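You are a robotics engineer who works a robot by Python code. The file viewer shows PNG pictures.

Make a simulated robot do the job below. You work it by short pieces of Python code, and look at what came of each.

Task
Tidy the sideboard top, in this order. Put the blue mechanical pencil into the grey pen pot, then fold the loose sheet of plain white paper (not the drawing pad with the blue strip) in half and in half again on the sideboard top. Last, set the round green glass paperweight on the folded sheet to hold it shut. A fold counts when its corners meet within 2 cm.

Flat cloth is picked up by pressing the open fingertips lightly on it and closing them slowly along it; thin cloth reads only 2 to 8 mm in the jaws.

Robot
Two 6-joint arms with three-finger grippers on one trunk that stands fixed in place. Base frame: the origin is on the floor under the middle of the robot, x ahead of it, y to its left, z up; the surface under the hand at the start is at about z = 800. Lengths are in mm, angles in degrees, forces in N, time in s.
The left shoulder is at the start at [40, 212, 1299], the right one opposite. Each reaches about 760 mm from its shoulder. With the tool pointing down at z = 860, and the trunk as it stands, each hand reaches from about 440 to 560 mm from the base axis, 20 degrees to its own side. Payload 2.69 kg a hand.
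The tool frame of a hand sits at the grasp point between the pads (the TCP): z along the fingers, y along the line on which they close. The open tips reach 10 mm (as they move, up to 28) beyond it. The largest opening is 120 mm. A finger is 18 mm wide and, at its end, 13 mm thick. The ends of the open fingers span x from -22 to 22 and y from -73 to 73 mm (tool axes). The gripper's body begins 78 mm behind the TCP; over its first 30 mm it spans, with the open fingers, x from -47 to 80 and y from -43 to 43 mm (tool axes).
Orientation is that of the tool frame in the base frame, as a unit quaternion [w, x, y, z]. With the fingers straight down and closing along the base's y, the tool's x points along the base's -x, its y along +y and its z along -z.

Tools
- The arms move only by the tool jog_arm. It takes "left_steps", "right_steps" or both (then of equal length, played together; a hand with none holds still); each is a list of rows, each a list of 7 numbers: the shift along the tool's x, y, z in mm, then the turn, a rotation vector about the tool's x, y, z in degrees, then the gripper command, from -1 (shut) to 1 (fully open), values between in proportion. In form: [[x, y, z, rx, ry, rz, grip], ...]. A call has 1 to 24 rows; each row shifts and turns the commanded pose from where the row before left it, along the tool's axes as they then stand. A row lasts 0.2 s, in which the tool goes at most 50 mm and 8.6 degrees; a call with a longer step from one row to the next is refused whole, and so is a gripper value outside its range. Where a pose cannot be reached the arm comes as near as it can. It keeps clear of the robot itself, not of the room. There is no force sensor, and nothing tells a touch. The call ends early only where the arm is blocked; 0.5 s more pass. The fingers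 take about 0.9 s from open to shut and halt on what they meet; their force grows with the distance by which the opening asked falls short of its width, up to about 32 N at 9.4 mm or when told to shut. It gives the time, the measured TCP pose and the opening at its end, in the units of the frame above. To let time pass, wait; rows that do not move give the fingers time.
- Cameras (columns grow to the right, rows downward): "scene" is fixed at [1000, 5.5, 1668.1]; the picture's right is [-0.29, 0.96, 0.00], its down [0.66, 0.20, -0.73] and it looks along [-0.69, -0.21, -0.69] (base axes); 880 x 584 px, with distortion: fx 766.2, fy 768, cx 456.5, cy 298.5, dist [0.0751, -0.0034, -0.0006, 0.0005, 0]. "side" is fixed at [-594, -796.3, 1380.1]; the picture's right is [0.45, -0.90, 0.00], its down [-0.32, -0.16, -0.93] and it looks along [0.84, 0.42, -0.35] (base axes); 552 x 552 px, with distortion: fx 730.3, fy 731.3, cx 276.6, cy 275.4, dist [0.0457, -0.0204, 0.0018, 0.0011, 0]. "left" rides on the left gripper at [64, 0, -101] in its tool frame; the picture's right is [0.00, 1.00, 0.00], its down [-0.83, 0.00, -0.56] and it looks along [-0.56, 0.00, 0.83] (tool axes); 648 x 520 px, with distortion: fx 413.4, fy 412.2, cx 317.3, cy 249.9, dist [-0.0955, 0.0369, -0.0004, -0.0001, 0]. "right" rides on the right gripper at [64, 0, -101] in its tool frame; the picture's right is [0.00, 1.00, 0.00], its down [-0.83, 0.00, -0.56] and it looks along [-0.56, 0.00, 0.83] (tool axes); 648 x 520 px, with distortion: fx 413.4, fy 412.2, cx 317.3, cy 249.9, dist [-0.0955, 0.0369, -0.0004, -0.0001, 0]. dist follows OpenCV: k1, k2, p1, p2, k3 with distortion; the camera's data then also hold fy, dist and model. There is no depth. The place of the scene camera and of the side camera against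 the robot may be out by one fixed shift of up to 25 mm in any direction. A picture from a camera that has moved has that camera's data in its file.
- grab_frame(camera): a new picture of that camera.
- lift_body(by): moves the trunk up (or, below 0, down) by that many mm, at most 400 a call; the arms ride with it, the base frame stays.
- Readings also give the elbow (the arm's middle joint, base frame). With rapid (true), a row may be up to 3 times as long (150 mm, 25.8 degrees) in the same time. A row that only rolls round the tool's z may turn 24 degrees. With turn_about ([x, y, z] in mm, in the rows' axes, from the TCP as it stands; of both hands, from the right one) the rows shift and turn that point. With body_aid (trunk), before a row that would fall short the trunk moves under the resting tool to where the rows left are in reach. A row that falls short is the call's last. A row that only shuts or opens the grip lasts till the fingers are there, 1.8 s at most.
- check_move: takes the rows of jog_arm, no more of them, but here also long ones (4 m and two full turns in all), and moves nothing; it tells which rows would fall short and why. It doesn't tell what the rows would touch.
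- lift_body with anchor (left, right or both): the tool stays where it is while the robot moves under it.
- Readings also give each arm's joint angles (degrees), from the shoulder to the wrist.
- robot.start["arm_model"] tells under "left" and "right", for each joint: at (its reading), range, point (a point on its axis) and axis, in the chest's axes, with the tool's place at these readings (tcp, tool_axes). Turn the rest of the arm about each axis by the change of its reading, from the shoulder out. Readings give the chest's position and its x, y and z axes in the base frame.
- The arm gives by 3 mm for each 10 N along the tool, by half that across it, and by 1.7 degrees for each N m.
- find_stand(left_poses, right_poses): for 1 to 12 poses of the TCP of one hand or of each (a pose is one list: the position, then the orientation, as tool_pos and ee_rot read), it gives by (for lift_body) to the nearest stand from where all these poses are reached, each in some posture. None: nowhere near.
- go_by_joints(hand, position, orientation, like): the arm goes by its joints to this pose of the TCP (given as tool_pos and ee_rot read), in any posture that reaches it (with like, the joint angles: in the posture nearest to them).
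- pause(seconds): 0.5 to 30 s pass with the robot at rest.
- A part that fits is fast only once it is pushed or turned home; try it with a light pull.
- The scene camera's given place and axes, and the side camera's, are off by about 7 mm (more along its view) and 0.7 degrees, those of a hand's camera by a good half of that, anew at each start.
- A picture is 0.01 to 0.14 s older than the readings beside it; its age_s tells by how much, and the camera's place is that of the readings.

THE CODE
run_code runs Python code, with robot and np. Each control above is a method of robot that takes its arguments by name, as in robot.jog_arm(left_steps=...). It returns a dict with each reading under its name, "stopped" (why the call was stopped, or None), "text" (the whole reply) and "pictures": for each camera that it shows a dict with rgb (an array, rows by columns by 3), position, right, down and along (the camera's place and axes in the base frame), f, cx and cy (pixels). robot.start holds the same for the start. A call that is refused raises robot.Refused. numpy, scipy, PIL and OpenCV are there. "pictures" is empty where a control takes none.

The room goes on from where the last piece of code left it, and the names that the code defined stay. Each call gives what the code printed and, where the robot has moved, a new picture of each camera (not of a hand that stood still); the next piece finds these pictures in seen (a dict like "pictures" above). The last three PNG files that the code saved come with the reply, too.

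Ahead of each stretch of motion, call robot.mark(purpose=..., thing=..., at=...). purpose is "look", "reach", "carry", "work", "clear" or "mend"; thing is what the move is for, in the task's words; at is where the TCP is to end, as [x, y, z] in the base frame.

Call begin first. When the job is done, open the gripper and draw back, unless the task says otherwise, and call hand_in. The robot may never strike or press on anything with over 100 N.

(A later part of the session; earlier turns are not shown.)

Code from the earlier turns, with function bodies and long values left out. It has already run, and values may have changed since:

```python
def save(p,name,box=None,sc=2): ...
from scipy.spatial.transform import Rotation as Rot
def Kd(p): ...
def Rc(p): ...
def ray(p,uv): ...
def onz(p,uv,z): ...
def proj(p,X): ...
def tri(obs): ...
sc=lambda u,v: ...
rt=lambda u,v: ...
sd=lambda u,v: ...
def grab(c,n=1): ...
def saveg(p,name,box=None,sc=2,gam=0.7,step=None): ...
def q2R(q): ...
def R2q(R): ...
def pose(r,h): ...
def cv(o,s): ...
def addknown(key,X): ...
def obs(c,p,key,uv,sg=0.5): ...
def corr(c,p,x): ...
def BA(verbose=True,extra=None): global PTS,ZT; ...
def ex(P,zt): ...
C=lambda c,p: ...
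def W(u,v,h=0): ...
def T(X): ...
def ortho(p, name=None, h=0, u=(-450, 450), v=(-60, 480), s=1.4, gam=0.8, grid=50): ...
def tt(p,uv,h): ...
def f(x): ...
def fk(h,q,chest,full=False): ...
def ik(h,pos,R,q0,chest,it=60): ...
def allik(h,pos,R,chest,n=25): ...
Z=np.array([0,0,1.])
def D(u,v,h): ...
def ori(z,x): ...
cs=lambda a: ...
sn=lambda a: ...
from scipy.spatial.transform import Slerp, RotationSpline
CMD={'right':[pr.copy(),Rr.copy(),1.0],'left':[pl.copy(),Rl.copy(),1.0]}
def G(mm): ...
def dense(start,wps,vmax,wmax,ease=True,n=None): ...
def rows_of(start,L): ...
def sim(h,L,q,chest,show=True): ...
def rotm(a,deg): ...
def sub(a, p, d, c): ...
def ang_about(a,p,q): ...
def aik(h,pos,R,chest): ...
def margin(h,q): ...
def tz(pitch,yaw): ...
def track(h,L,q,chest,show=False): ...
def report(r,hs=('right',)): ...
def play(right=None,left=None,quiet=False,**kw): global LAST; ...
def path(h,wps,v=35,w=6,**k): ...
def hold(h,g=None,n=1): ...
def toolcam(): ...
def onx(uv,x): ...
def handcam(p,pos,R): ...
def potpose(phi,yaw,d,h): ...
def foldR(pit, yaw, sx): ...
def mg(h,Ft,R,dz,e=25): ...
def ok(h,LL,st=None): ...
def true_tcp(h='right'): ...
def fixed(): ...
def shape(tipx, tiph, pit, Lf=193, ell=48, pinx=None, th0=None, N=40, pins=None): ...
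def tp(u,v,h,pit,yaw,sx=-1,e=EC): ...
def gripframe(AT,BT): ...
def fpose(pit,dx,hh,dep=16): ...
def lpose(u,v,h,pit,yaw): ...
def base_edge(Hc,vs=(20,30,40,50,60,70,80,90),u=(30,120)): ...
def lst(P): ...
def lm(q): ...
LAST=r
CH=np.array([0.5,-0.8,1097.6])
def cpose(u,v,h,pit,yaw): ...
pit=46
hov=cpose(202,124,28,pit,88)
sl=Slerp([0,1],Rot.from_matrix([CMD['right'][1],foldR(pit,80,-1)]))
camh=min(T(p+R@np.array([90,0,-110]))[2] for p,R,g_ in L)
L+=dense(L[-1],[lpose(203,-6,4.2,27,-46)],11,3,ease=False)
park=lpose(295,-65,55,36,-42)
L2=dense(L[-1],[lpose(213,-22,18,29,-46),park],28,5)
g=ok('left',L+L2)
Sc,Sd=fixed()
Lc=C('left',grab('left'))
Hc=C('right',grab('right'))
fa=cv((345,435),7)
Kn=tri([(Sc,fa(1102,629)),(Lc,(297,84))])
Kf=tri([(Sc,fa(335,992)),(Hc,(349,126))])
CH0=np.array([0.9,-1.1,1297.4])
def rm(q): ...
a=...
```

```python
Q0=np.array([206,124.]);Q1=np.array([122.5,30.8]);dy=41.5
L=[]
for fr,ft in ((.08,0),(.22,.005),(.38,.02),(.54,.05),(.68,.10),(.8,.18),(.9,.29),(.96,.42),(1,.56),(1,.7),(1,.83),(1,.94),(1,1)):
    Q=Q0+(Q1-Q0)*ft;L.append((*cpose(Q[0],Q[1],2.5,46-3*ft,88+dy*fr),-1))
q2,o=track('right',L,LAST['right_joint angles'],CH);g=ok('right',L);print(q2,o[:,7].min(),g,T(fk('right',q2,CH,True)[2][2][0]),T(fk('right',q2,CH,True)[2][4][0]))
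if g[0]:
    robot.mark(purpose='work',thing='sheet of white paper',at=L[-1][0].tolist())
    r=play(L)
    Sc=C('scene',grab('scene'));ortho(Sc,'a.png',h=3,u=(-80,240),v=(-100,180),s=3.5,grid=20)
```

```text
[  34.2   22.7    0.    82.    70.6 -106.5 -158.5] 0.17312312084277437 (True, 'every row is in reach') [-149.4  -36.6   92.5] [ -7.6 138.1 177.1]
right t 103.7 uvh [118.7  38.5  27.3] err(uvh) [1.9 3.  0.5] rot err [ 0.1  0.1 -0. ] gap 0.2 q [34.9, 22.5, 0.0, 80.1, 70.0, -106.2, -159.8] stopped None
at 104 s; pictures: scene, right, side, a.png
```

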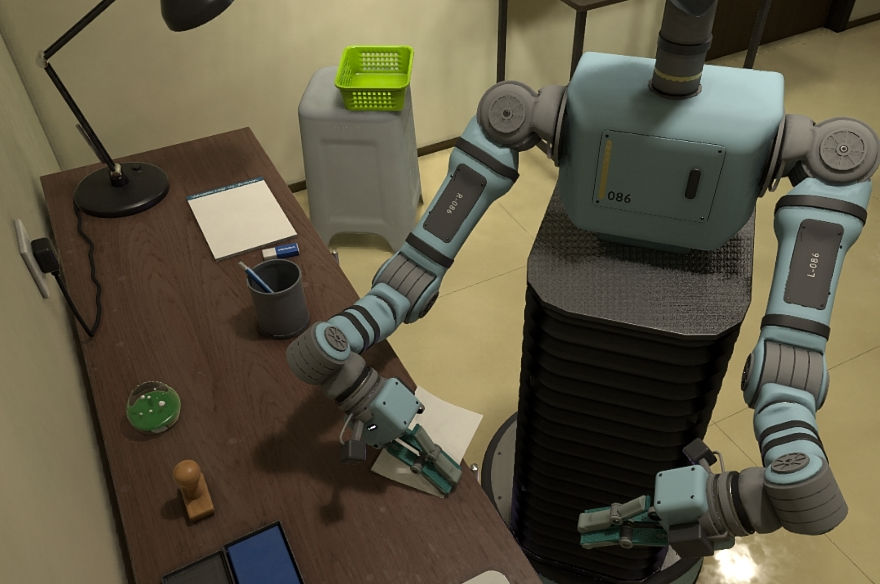

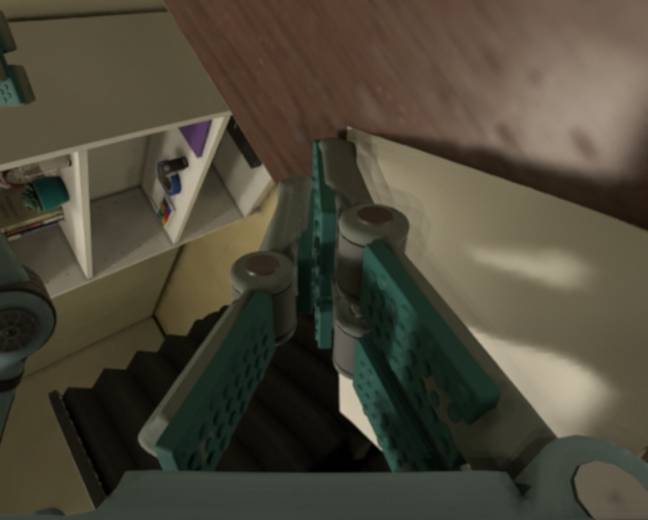

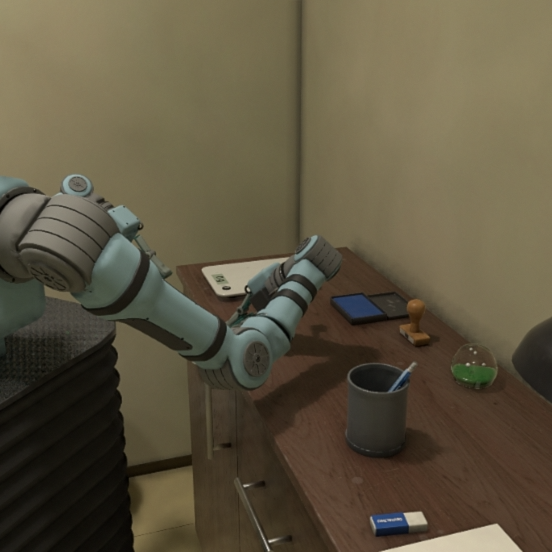

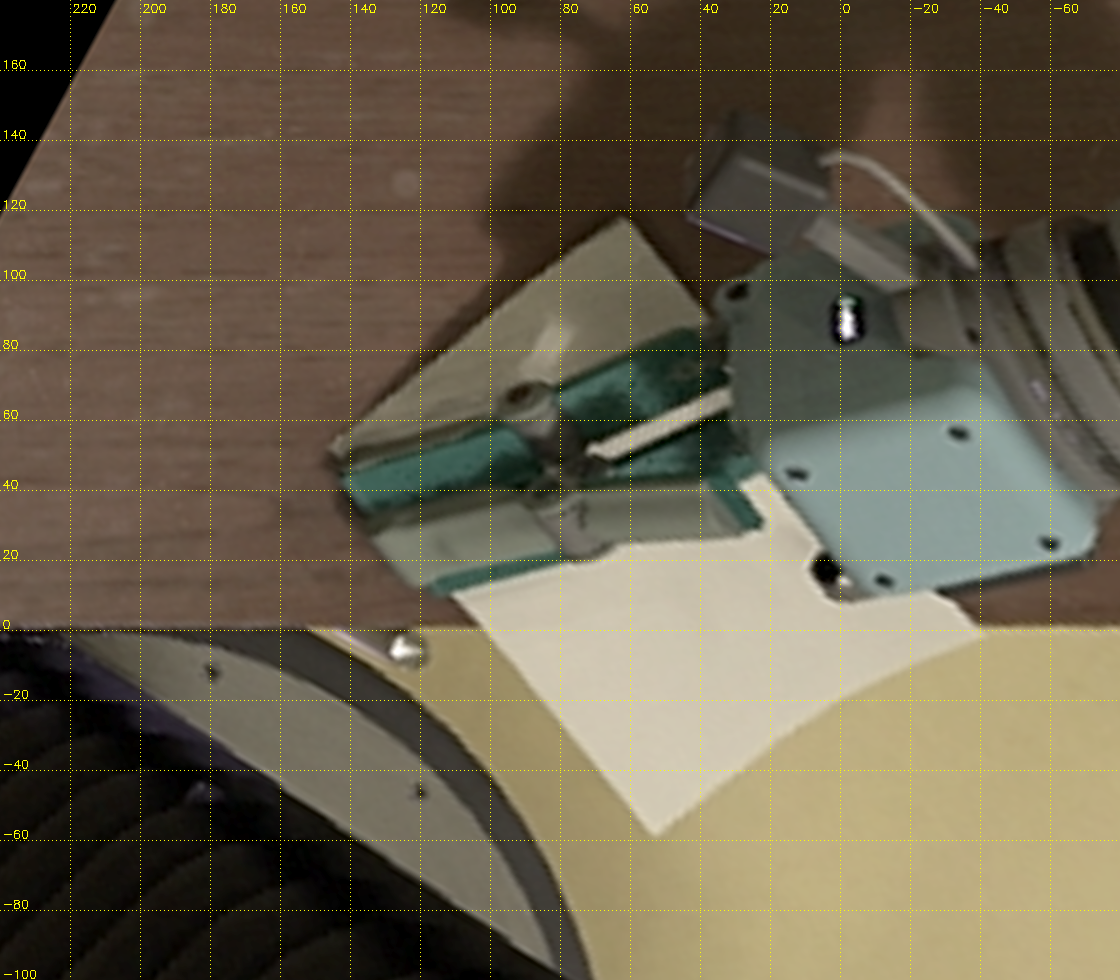

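```python
def swing(F,psi,st):
    hd=np.array([sn(psi),cs(psi)]);J=F-11*hd
    return dense(st,[tp(30,0,30,48,35),tp(75,24,48,72,8),tp(135,32,56,88,-30),tp(J[0]-30,J[1]-10,62,100,psi+16),tp(J[0],J[1],65,108,psi)],20,7)
st=(*tp(20,-17,4,30,40),-1)
for F,psi in ((np.array([208,62.]),-75),(np.array([205,60.]),-85)):
    L=swing(F,psi,st);hd=np.array([sn(psi),cs(psi)]);E=F+74*hd
    for dz in (0,-50,-100):
        ch=CH0+Z*dz;q0=[q for q in aik('right',st[0],st[1],ch) if q[5]<0 and q[1]<90] or aik('right',st[0],st[1],ch)
        q2,o=track('right',L,q0[0],ch);print(psi,dz,len(L),q0[0],'min margin',o[:,7].min(),'body',min(rm(a[:7]) for a in o),'step',o[:,8].max())
    ch=CH0-200*Z
    L2=dense(L[-1],[tp(*(E-dx*hd),hh,pit,psi) for pit,dx,hh in ((122,72,68),(137,57,64),(147,42,52),(150,28,36),(150,19,20))],12,5)
    q3,o=track('right',L[-1:]+L2,q2,ch);print('   fold at -200',o[0],o[:,7].min(),q3,'elbow',T(fk('right',q3,ch,True)[2][2][0]),'wrist',T(fk('right',q3,ch,True)[2][4][0]))
```

```text
-75 0 23 [-29.   -2.3   0.   99.8 -22.7 -11.5 -67.6] min margin 12.178663864374158 body -5.012346355471945 step 15.678371748300435
-75 -50 23 [-32.4  -3.    0.  114.  -11.5 -21.8 -79.7] min margin 1.9638277683265244 body -6.3206740012556875 step 16.27897473558366
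-75 -100 23 [-34.1  -3.8   0.  126.8  -7.6 -32.7 -84.9] min margin -99.0 body -7.4693844467007064 step 85.59344559204587
   fold at -200 [  47.9   -2.     0.    66.2   14.4 -104.1   36.2  -99.     0. ] -99.0 [ 24.8  28.4   0.   86.1  78.8 -78.6  33. ] elbow [-197.2  -47.1   77.7] wrist [-48.7 130.7 141.7]
-85 0 24 [-29.   -2.3   0.   99.8 -22.7 -11.5 -67.6] min margin 12.328162217662367 body -4.941456395177623 step 15.949709097171365
-85 -50 24 [-32.4  -3.    0.  114.  -11.5 -21.8 -79.7] min margin 2.096431571061032 body -6.3727967509733725 step 16.561121783828128
-85 -100 24 [-34.1  -3.8   0.  126.8  -7.6 -32.7 -84.9] min margin -99.0 body -7.44134446903936 step 94.17211126361025
   fold at -200 [  45.1   -2.9    0.    71.7   11.6 -104.4   46.   -99.     0. ] -99.0 [ 15.8  29.2   0.  100.9  71.3 -69.5  47.8] elbow [-226.1  -70.7   61.5] wrist [-59.7  83.1 141.7]
at 104 s; pictures: none, as the robot has not moved
```

```python
for Lf,ell,name in ((193,48,'fold1'),(131,48,'fold2')):
  print(name)
  sc_=Lf/193
  for pit in ((150,) if Lf>150 else (135,150,165,178)):
    print(' pitch',pit,'cols dx=',[round(a*sc_) for a in (115,95,75,60,45,35,25)])
    for hh in (100,85,70,55,40,25):
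        th=None;row=[]
        for p0,d0,h0 in ((100,125,95),((100+pit)/2,120,(95+hh)/2)):
            th=shape(-d0*sc_,h0*sc_,p0,Lf=Lf,ell=ell,th0=th,pinx=0,N=26)[4]
        for dx in (115,95,75,60,45,35,25):
            x,y,fx,n,th,k=shape(-dx*sc_,hh*sc_,pit,Lf=Lf,ell=ell,th0=th,pinx=0,N=26);row.append('%5.0f/%4.2f/R%2.0f'%(fx,fx/max(n,1),1/np.abs(k).max()))
        print('  h%3.0f'%(hh*sc_),' '.join(row))
```

```text
fold1
 pitch 150 cols dx= [115, 95, 75, 60, 45, 35, 25]
  h100   -64/-1.05/R19    -7/-0.07/R29    21/0.17/R43    33/0.23/R37    39/0.25/R34    41/0.26/R32    42/0.26/R31
  h 85   -28/-0.25/R25    18/0.12/R39    37/0.21/R32    42/0.22/R29    44/0.23/R28    44/0.22/R27    43/0.22/R26
  h 70    13/0.07/R33    43/0.19/R27    48/0.20/R24    46/0.19/R23    43/0.18/R23    41/0.17/R22    39/0.17/R22
  h 55    55/0.18/R22    57/0.18/R19    46/0.14/R18    38/0.12/R18    32/0.11/R19    29/0.11/R19    28/0.10/R19
  h 40    75/0.15/R14    43/0.09/R14    23/0.06/R14    14/0.04/R15     9/0.03/R16     7/0.02/R16     7/0.02/R17
  h 25    23/0.03/R10   -22/-0.04/R11   -32/-0.06/R12   -28/-0.06/R12   -27/-0.07/R13   -23/-0.06/R14   -20/-0.06/R14
fold2
 pitch 135 cols dx= [78, 64, 51, 41, 31, 24, 17]
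  h 68   -49/-0.73/R23    23/0.18/R34    56/0.32/R27    65/0.32/R24    66/0.31/R23    64/0.30/R22    61/0.28/R21
  h 58     9/0.06/R30    68/0.31/R24    82/0.31/R20    79/0.28/R19    71/0.25/R18    65/0.23/R18    59/0.21/R18
  h 48    86/0.30/R20   112/0.31/R17    98/0.25/R15    81/0.21/R15    64/0.17/R15    54/0.15/R15    45/0.13/R15
  h 37   169/0.31/R13   133/0.23/R12    85/0.15/R12    57/0.11/R12    37/0.08/R12    25/0.06/R12    16/0.04/R13
  h 27    74/0.16/R14    69/0.15/R14    67/0.15/R14    68/0.16/R14    69/0.16/R14    70/0.17/R14    72/0.18/R14
  h 17    64/0.07/R 9    59/0.07/R 9    57/0.06/R 9    56/0.06/R 9    56/0.07/R 9    56/0.07/R 9    57/0.07/R 9
 pitch 150 cols dx= [78, 64, 51, 41, 31, 24, 17]
  h 68  -101/-2.56/R16   -20/-0.21/R26    24/0.17/R31    40/0.25/R27    47/0.26/R25    49/0.27/R24    49/0.26/R24
  h 58   -53/-0.53/R20    22/0.13/R26    51/0.24/R23    57/0.24/R21    55/0.23/R20    53/0.22/R20    50/0.20/R19
  h 48    16/0.08/R22    67/0.23/R19    71/0.22/R17    63/0.19/R16    53/0.16/R16    47/0.15/R16    42/0.14/R16
  h 37    98/0.23/R15    96/0.20/R13    69/0.15/R13    49/0.11/R13    32/0.08/R13    25/0.06/R13    20/0.05/R14
  h 27   142/0.18/R10    72/0.10/R10    22/0.03/R10     2/0.00/R10   -14/-0.03/R11   -18/-0.04/R11   -21/-0.05/R12
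  h 17    65/0.06/R 8    60/0.06/R 8    57/0.06/R 8    55/0.06/R 8    55/0.06/R 8    56/0.06/R 8    57/0.06/R 8
 pitch 165 cols dx= [78, 64, 51, 41, 31, 24, 17]
  h 68  -155/-9.29/R13   -63/-1.05/R18   -10/-0.10/R27    13/0.10/R30    26/0.18/R28    31/0.21/R27    34/0.22/R26
  h 58  -115/-1.86/R14   -25/-0.20/R23    17/0.10/R25    31/0.16/R23    37/0.18/R22    38/0.18/R22    38/0.18/R21
  h 48   -55/-0.36/R19    18/0.08/R20    40/0.15/R19    42/0.15/R18    39/0.14/R18    36/0.13/R18    33/0.12/R18
  h 37    22/0.07/R16    52/0.13/R14    44/0.11/R14    34/0.09/R14    26/0.07/R14    20/0.06/R14    16/0.05/R15
  h 27    77/0.12/R11    42/0.07/R10    13/0.02/R11    -3/-0.01/R11   -10/-0.02/R12   -14/-0.03/R12   -16/-0.04/R13
  h 17     3/0.00/R 7   -60/-0.07/R 8   -78/-0.11/R 9   -76/-0.12/R 9   -73/-0.13/R10   -68/-0.14/R11   -64/-0.14/R11
 pitch 178 cols dx= [78, 64, 51, 41, 31, 24, 17]
  h 68  -200/-200.46/R11  -100/-2.55/R15   -40/-0.54/R20   -12/-0.12/R25     6/0.06/R31    14/0.12/R30    20/0.16/R29
  h 58  -168/-4.79/R12   -67/-0.74/R17   -13/-0.10/R25     7/0.05/R25    19/0.11/R24    23/0.13/R23    26/0.15/R23
  h 48  -116/-1.08/R14   -26/-0.14/R20    11/0.05/R20    21/0.09/R19    24/0.10/R19    24/0.10/R19    24/0.11/R19
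  h 37   -45/-0.17/R16    11/0.03/R15    21/0.06/R15    20/0.06/R15    16/0.05/R15    14/0.05/R15    13/0.04/R16
  h 27    14/0.02/R11    16/0.03/R11    -1/-0.00/R12    -7/-0.02/R12   -12/-0.03/R13   -13/-0.03/R13   -13/-0.04/R13
  h 17   -21/-0.02/R 8   -64/-0.08/R 8   -74/-0.11/R 9   -69/-0.12/R10   -66/-0.13/R11   -62/-0.14/R11   -57/-0.14/R12
at 104 s; pictures: none, as the robot has not moved
```

```python
way=tp(20,-5,62,42,68)
L=path('right',[(CMD['right'][0]+Z*20,None),(*way,G(40))],v=24,w=7.5)
q2,o=track('right',L,LAST['right_joint angles'],CH);g=ok('right',L);print(len(L),q2,o[:,7].min(),g,T(fk('right',q2,CH,True)[2][2][0]))
for dz in (50,100,150,200):
    a=aik('right',*way,CH+Z*dz);print(dz,a)
if g[0]:
    robot.mark(purpose='reach',thing='sheet of white paper',at=tp(20,-17,4,30,40)[0].tolist())
    r=play(L)
```

```text
11 [ -2.6  55.    0.  143.7  52.6 -69.6 -74.5] -99.0 (False, 'right hand would fall short: row 10, 11 (row 10: joint 3 at its end (1 is at the shoulder); short by 16.0 mm and 4.0 degrees; the last pose is in reach with the trunk moved by 100.0 mm; with body_aid the robot looks for a place from which the rows are in reach)') [-348.7  -56.4  131. ]
50 []
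100 [array([ -23.2,   40.3,    0. ,  138.1, -148.1,   57.4,   98. ]), array([-23.2,  40.3,   0. , 138.1,  31.8, -57.4, -82. ])]
150 [array([ -24.8,   31.4,    0. ,  128.6, -147.8,   51. ,   85.3]), array([-24.8,  31.4,   0. , 128.6,  32.2, -51. , -94.7])]
200 [array([ -24.7,   24.7,    0. ,  117.7, -145.1,   44.1,   73.1]), array([ -24.7,   24.7,    0. ,  117.7,   34.9,  -44.1, -106.9])]
at 104 s; pictures: scene, side
```

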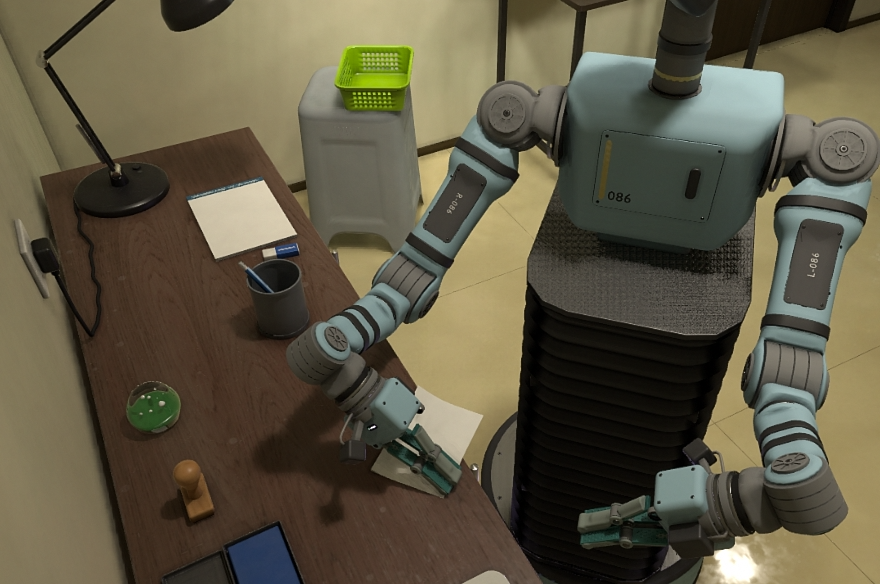

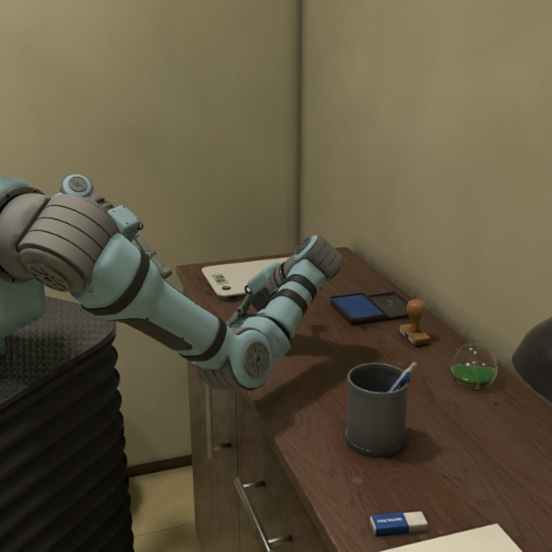

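```python
way=tp(95,18,50,42,105)
L=path('right',[(CMD['right'][0]+Z*18,None),(*way,G(25))],v=18,w=7)
q2,o=track('right',L,LAST['right_joint angles'],CH);g=ok('right',L);print(len(L),q2,o[:,7].min(),g)
okk=all(aik('right',*way,CH+Z*dz) for dz in (50,100,150,200));print(okk)
if g[0] and okk:
    robot.mark(purpose='reach',thing='sheet of white paper',at=tp(20,-17,4,30,40)[0].tolist())
    r=play(L)
    r=robot.lift_body(by=200,anchor='right');LAST=r;print(r['chest position'],r['trunk travel left (down, up)'])
    CH=CH0.copy();CMD['left'][0]=CMD['left'][0]+Z*200;report(r,('right','left'))
    Sc,Sd=fixed();saveg(Sc,'a.png',(350,370,510,520),7,step=20,gam=.9);saveg(Sd,'b.png',(180,300,320,400),8,step=20,gam=.9)
```

```text
7 [  17.4   38.3    0.   114.5   76.2  -86.4 -122.6] 7.748568822943568 (True, 'every row is in reach')
True
right t 106.4 uvh [80.8 23.5 64.8] err(uvh) [ 2.3  1.1 -0.6] rot err [ 0.2  0.1 -0.1] gap 24.5 q [17.3, 37.7, 0.0, 113.6, 75.8, -86.3, -123.3] stopped None
[0.6, -1.1, 1297.5] [-425.0, 72.0]
right t 109.9 uvh [80.4 24.2 64.3] err(uvh) [ 1.9  1.8 -1.1] rot err [-0.   0.2 -0.1] gap 24.5 q [6.9, 22.9, 0.0, 83.3, 67.0, -70.4, -160.3] stopped None
left t 109.9 uvh [302.8 -71.2 276.8] err(uvh) [ 1.6  0.7 -1.1] rot err [ 0.1 -0.   0. ] gap 0.2 q [47.8, -2.2, 0.0, 69.1, 54.2, -102.5, 24.3] stopped None
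at 110 s; pictures: scene, right, left, side, a.png, b.png
```

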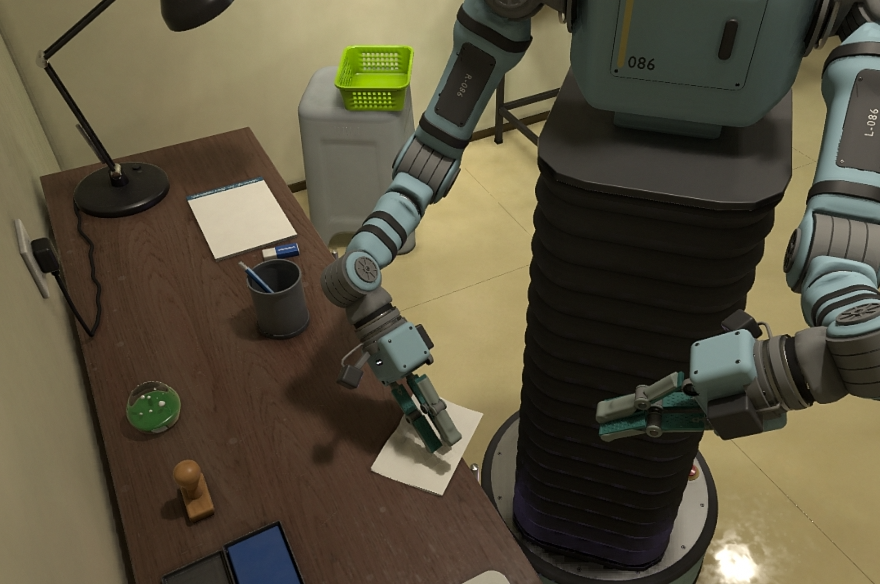

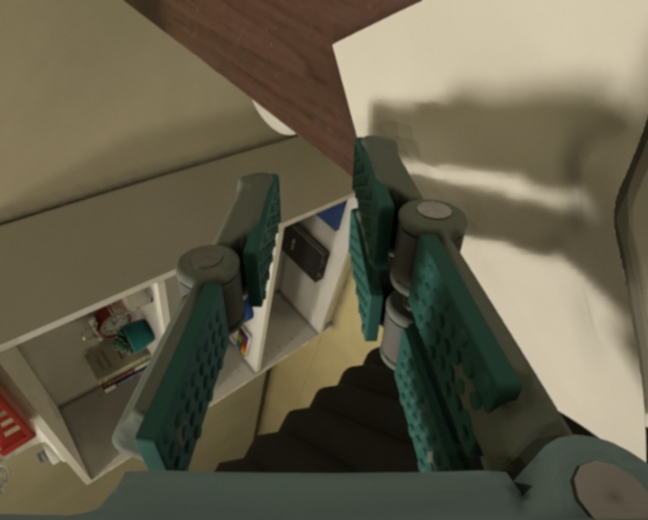

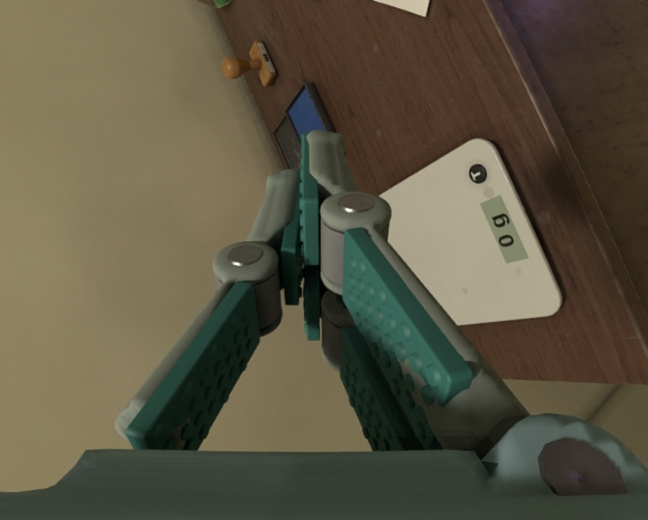

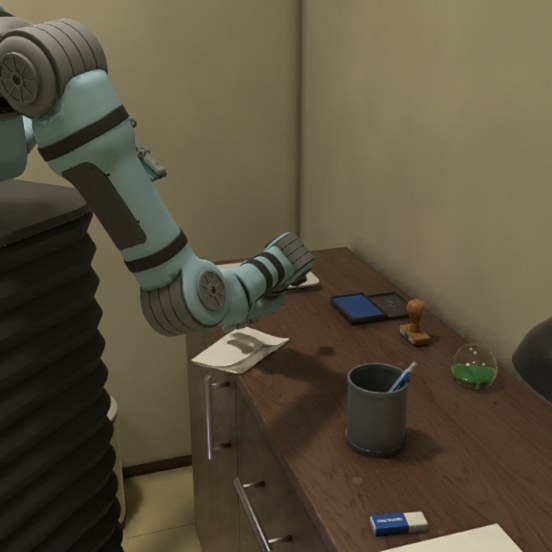

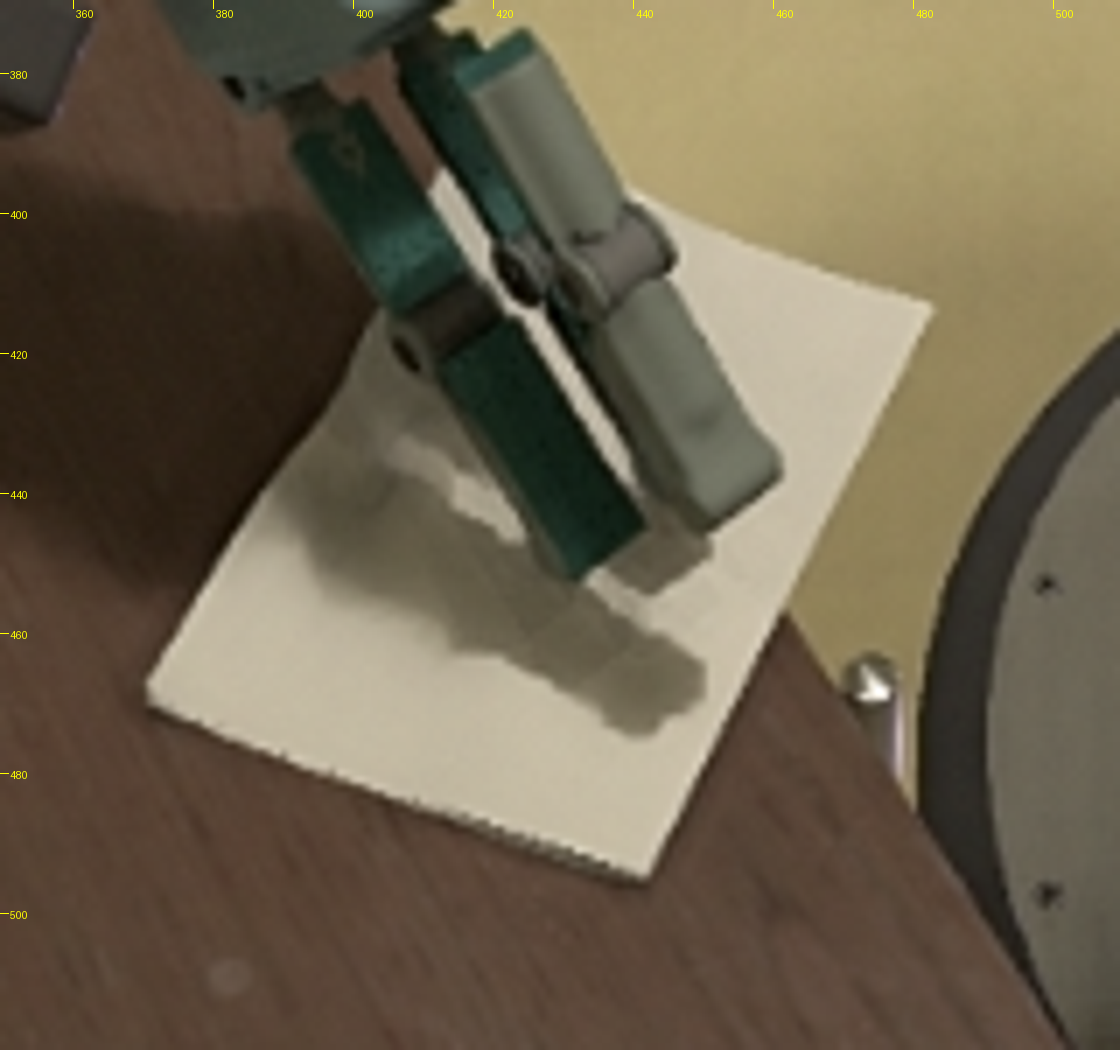

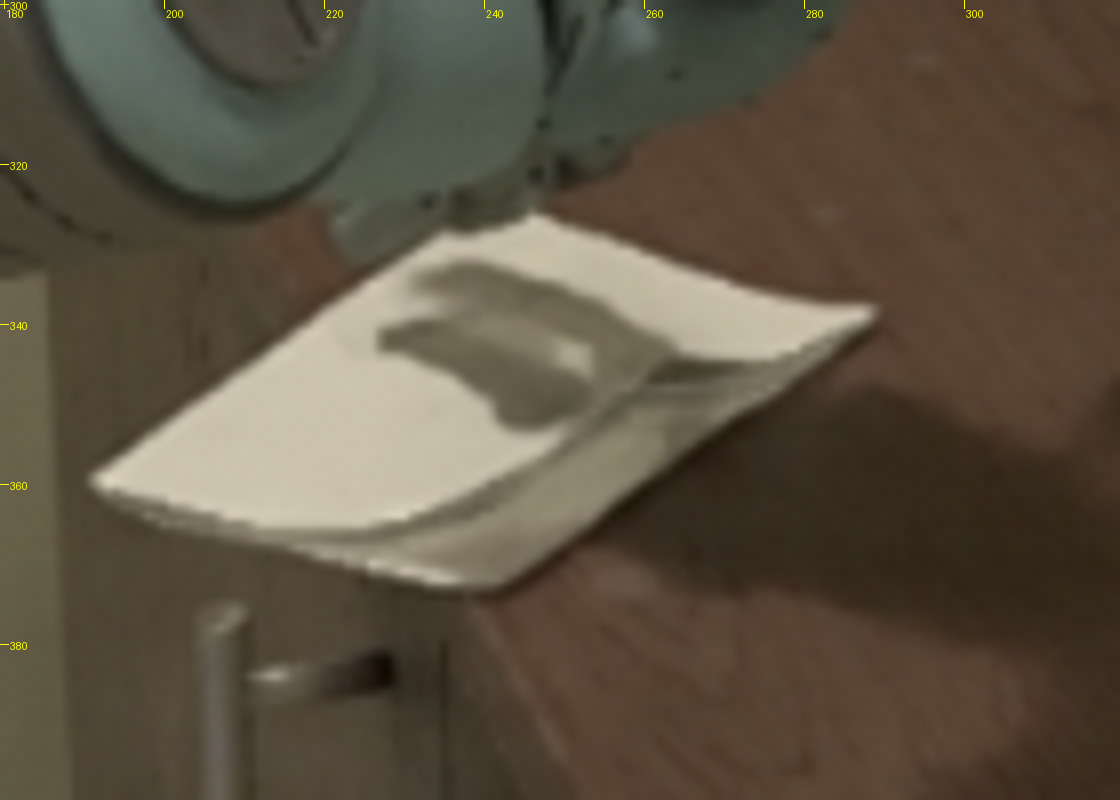

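```python
fa=cv((350,370),7);fb=cv((180,300),8);Hc=C('right',seen['right']);Lc=C('left',seen['left'])
Kn=T(tri([(Sc,fa(936,307)),(Sd,fb(88,481))])[0]);Kf=T(tri([(Sc,fa(649,879)),(Sd,fb(533,212)),(Hc,(333,45)),(Lc,(426,17))])[0])
Of=T(tri([(Sc,fa(146,686)),(Sd,fb(878,308))])[0]);print(Kn,Kf,Of,np.linalg.norm(Kn-Kf),np.linalg.norm(Kf-Of),[tt(Sd,fb(503,586),h) for h in (2,6)])
yw=np.degrees(np.arctan2(*(Kf-Kn)[:2]));hv=tz(0,yw);lv=tz(0,yw+90);print(yw)
Mn=W(Kn[0],Kn[1],0)-lv*48;print('M',T(Mn))
dep=min(17,(-3.5-22*sn(yw)-T(Mn)[1])/cs(yw));print('depth',dep)
Ft=Mn+hv*dep+Z*5;Rp=foldR(28,yw,-1);pp=Ft-23*Rp[:,2];print(T(Ft))
L=path('right',[(pp-hv*18+Z*50-lv*6,foldR(38,yw+18,-1),G(42)),(pp-hv*26+Z*20,foldR(30,yw+2,-1)),(pp-hv*19+Z*2,Rp),(pp,Rp)],v=24,w=7.5)
print(np.array([np.r_[T(p+R@np.array([0,21,28])),(p+R@np.array([0,21,28])-Mn)@hv,T(p+R@np.array([0,34,26]))[2]] for p,R,g in L]))
q2,o=track('right',L,LAST['right_joint angles'],CH);print(q2,o[:,8].max(),ok('right',L))
```

```text
[ 49.  -62.3   0.1] [140.9  53.4   4. ] [ 61.4 117.6   6.5] 147.83689437831146 102.17099001573182 [array([-25.9,   7.1,   2. ]), array([-33. ,   5.2,   6. ])]
38.467477986855556
M [ 11.4 -32.4   0. ]
depth 17
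[ 22.  -19.1   5. ]
[[ 74.4  13.9  31.2  75.5  22.8]
 [ 54.7   1.4  31.4  53.4  22.9]
 [ 37.4  -9.7  31.5  34.   23. ]
 [ 23.  -19.4  31.7  17.4  23. ]
 [ 11.8 -27.7  31.8   3.9  23. ]
 [  4.4 -34.5  31.9  -6.   23. ]
 [  1.2 -39.9  32.  -12.2  23. ]
 [  1.6 -43.4  26.7 -14.7  17.2]
 [  2.  -45.4  12.1 -16.    2.1]
 [  4.1 -41.9  -8.2 -12.  -18.6]
 [ 11.6 -32.2 -15.4   0.3 -25.9]
 [ 18.6 -23.4 -15.9  11.6 -26.4]]
[-29.1  -4.1   0.   98.  -41.   -8.8 -50.3] 28.76697606218906 (True, 'every row is in reach')
at 110 s; pictures: scene, side
```

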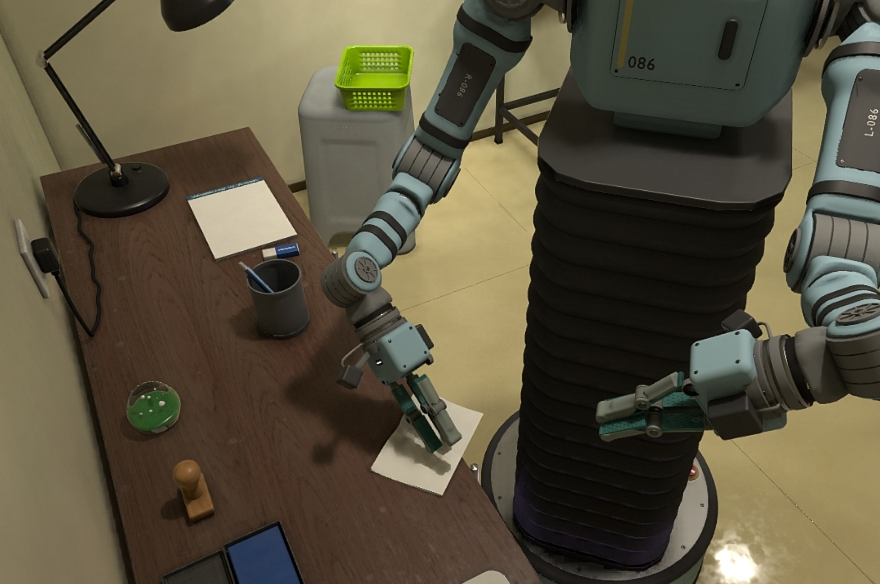

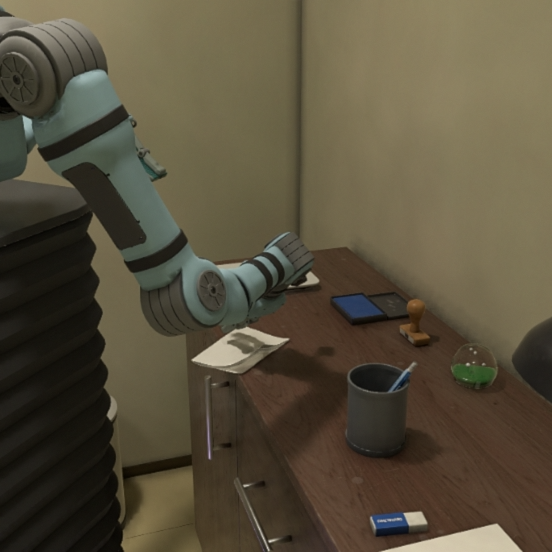

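```python
CMD['right'][0]=CMD['right'][0]+D(1.6,1.4,-.6)
L=path('right',[(pp-hv*18+Z*53-lv*6,foldR(38,yw+18,-1),G(42)),(pp-hv*26+Z*21,foldR(30,yw+2,-1)),(pp-hv*19+Z*2,Rp),(pp,Rp)],v=22,w=7)
robot.mark(purpose='reach',thing='sheet of white paper',at=pp.tolist())
r=play(L)
```

```text
right t 113.0 uvh [ 10.3 -36.4  16.7] err(uvh) [ 1.  -1.4  0.9] rot err [-0.  -0.1  0.3] gap 42.2 q [-29.4, -3.9, 0.0, 98.7, -37.9, -8.9, -53.4] stopped None
at 113 s; pictures: scene, right, side
```

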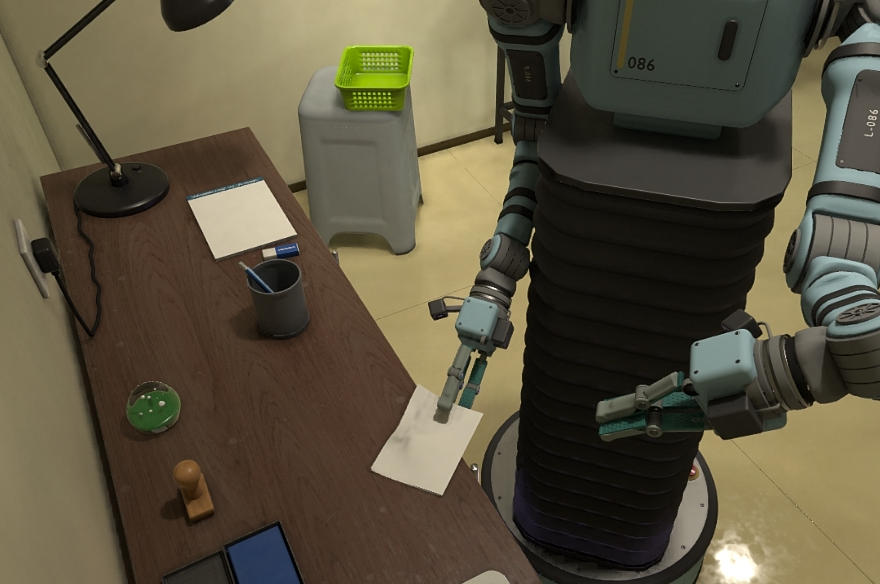

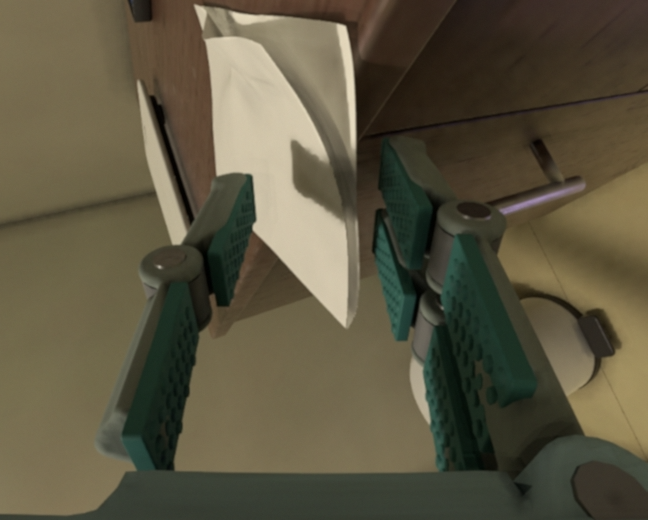

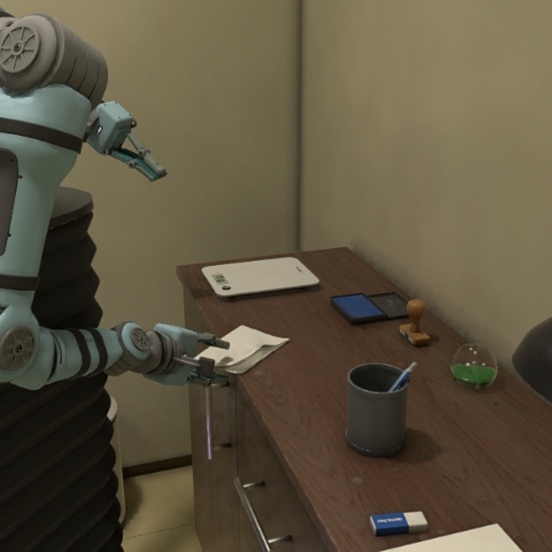

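```python
FP2=((145,64,66),(162,48,60),(168,32,48),(163,21,35),(157,17,25))
for F,psi in ((np.array([205,58.]),-90),(np.array([210,58.]),-96)):
    hd=np.array([sn(psi),cs(psi)]);E=F+74*hd
    for dz in (-200,-180):
        ch=CH0+Z*dz
        print(psi,dz,'C-pose',[(p_,int(max([margin('right',q) for q in aik('right',*tp(*(E-80*hd),62,p_,psi),ch) if q[1]<90]+[-1]))) for p_ in (110,115,120,125,130)])
        st=(*tp(*(E-80*hd),62,124,psi),-1);q0=[q for q in aik('right',st[0],st[1],ch) if q[5]<0 and q[1]<90]
        if not q0: continue
        L2=[(*tp(*(E-dx*hd),hh,pit,psi),-1) for pit,dx,hh in FP2];q=q0[0]
        for a in L2:
            q,o=track('right',[a],q,ch);P=fk('right',q,ch,True)[2];print('     ',np.round(q),int(o[0,7]),'elbow',T(P[2][0]),'wrist',T(P[4][0]))
SW=None
for v1,v2,v3 in ((0,24,32),(6,34,42),(10,45,52),(14,58,62)):
    L=dense([pp,Rp,G(.5)],[tp(32,v1,30,48,35),tp(78,v2,48,72,8),tp(138,v3,56,90,-32),tp(185,55,60,110,-70),tp(211,58,62,124,-90)],20,7.8)
    q2,o=track('right',L,LAST['right_joint angles'],CH);g=ok('right',L[:24]);print(v1,v2,v3,len(L),o[:,7].min(),g[1][:140])
    if g[0]: SW=L;break
```

```text
-90 -200 C-pose [(110, -1), (115, -1), (120, 1), (125, 5), (130, 10)]
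      [ 27.  18.   0. 107.  52. -85.  63.] 30 elbow [-150.3  -69.9   63.7] wrist [ -4.3  57.9 205.6]
      [ 13.  26.   0. 106.  72. -58.  50.] 38 elbow [-222.4  -88.7   49.2] wrist [-52.4  57.9 135.2]
      [  7.  28.   0. 102.  84. -49.  38.] 41 elbow [-249.3  -99.6   47.5] wrist [-75.   57.9  98.6]
      [  7.  30.   0. 104.  80. -51.  43.] 39 elbow [-257.3  -95.7   51.6] wrist [-80.7  57.9 106.2]
      [  8.  30.   0. 106.  73. -57.  49.] 38 elbow [-252.6  -90.8   53.3] wrist [-76.   57.9 120.1]
-90 -180 C-pose [(110, -1), (115, 1), (120, 4), (125, 8), (130, 13)]
      [ 24.  17.   0. 105.  52. -82.  60.] 32 elbow [-155.2  -78.2   77.2] wrist [ -4.3  57.9 205.6]
      [ 12.  25.   0. 103.  73. -56.  46.] 41 elbow [-222.4  -96.7   64.6] wrist [-52.4  57.9 135.2]
      [  6.  27.   0.  99.  86. -48.  32.] 44 elbow [-246.5 -106.7   63. ] wrist [-75.   57.9  98.7]
      [  6.  29.   0. 101.  81. -51.  37.] 43 elbow [-254.5 -103.4   66.6] wrist [-80.7  57.9 106.2]
      [  7.  29.   0. 103.  74. -56.  44.] 41 elbow [-250.7  -98.8   68.2] wrist [-76.   57.9 120.1]
-96 -200 C-pose [(110, -1), (115, -1), (120, 2), (125, 6), (130, 10)]
      [ 25.  14.   0. 111.  44. -85.  68.] 29 elbow [-140.5  -85.8   55. ] wrist [  1.9  36.  205.6]
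      [ 11.  22.   0. 111.  60. -56.  58.] 32 elbow [-216.8 -107.6   38.2] wrist [-46.   31.  135.2]
      [  4.  25.   0. 109.  72. -45.  47.] 35 elbow [-247.  -120.    36.7] wrist [-68.5  28.6  98.6]
      [  4.  27.   0. 110.  68. -48.  52.] 33 elbow [-255.  -116.    40.3] wrist [-74.1  28.  106.2]
      [  5.  27.   0. 112.  62. -55.  58.] 31 elbow [-249.2 -110.5   41.7] wrist [-69.4  28.5 120.1]
-96 -180 C-pose [(110, -1), (115, 1), (120, 5), (125, 9), (130, 14)]
      [ 23.  14.   0. 109.  44. -82.  65.] 33 elbow [-146.3  -94.5   68.5] wrist [  1.9  36.  205.6]
      [  9.  21.   0. 108.  62. -54.  54.] 35 elbow [-217.9 -116.2   54.1] wrist [-46.   31.  135.2]
      [  3.  23.   0. 105.  75. -43.  41.] 38 elbow [-245.2 -127.8   52.9] wrist [-68.5  28.6  98.6]
      [  2.  25.   0. 107.  70. -47.  47.] 36 elbow [-253.2 -124.3   56.1] wrist [-74.1  28.  106.2]
      [  4.  25.   0. 109.  63. -53.  54.] 35 elbow [-248.3 -119.3   57.3] wrist [-69.4  28.5 120.1]
0 24 32 23 12.253173337799353 right hand would fall short: row 5, 6, 7, 8, 9, 10, 11, 12, 13, 14, 15, 16, 17 (row 5: the arm would meet the robot's body; short by 15.0 mm
6 34 42 23 13.174097914026191 right hand would fall short: row 6, 7, 8, 9, 10, 11, 12, 13, 14 (row 6: the arm would meet the robot's body; short by 15.0 mm and 7.0 degree
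10 45 52 23 14.2856310887951 every row is in reach
at 113 s; pictures: scene, side
```

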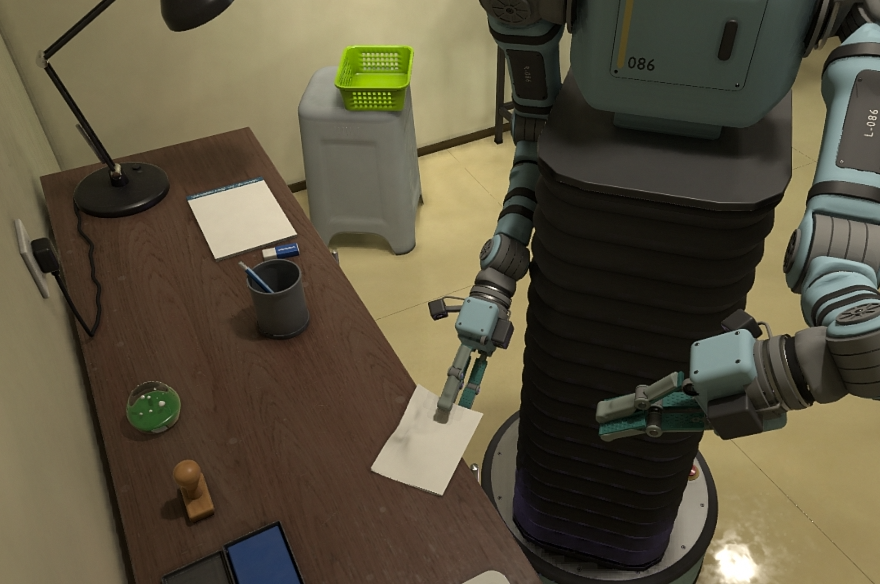

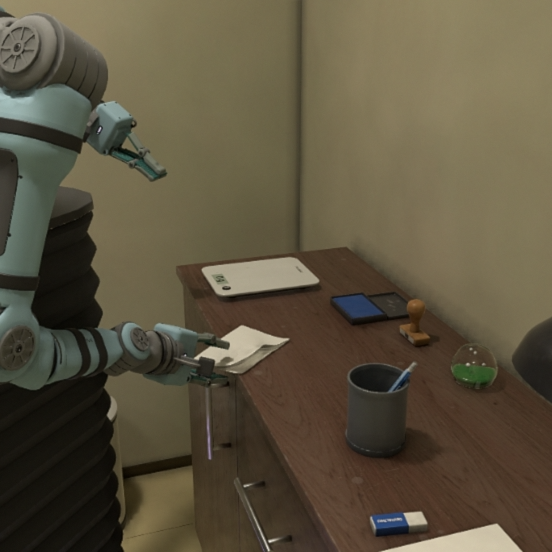

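```python
gq=G(.5)
Cp=tp(209,58,67,124,-90)
print([margin('right',q) for q in aik('right',*Cp,CH0-200*Z) if q[1]<90])
SW=dense([pp,Rp,gq],[tp(32,10,31,48,35),tp(78,45,50,72,8),tp(138,52,60,90,-32),tp(185,56,65,110,-70),Cp],20,7.8)
g=ok('right',SW);print(len(SW),g)
robot.mark(purpose='reach',thing='sheet of white paper',at=pp.tolist())
if g[0]:
    r=play([(pp,Rp,G(28)),(pp,Rp,G(15)),(pp,Rp,G(6)),(pp,Rp,gq)])
    if r['right_finger_gap']<7:
        robot.mark(purpose='work',thing='sheet of white paper',at=Cp[0].tolist())
        r=play(SW)
        Sc,Sd=fixed();saveg(Sc,'a.png',(360,430,520,580),7,step=20,gam=.8);saveg(Sd,'b.png',(190,250,310,350),9,step=20,gam=.8)
```

```text
[np.float64(3.8048385877581268), np.float64(3.8062175438142134)]
23 (True, 'every row is in reach')
right t 115.0 uvh [ 10.6 -36.   16.6] err(uvh) [ 1.3 -1.   0.8] rot err [0.  0.1 0.3] gap 1.6 q [-29.2, -3.8, 0.0, 98.6, -37.3, -9.1, -53.9] stopped None
right t 120.1 uvh [195.3  60.2  87.4] err(uvh) [-0.8  2.2  1.3] rot err [ 0.2  0.1 -0. ] gap 1.0 q [27.7, 3.6, 0.0, 72.9, 27.8, -76.9, 43.4] stopped None
at 120 s; pictures: scene, right, side, a.png, b.png
```

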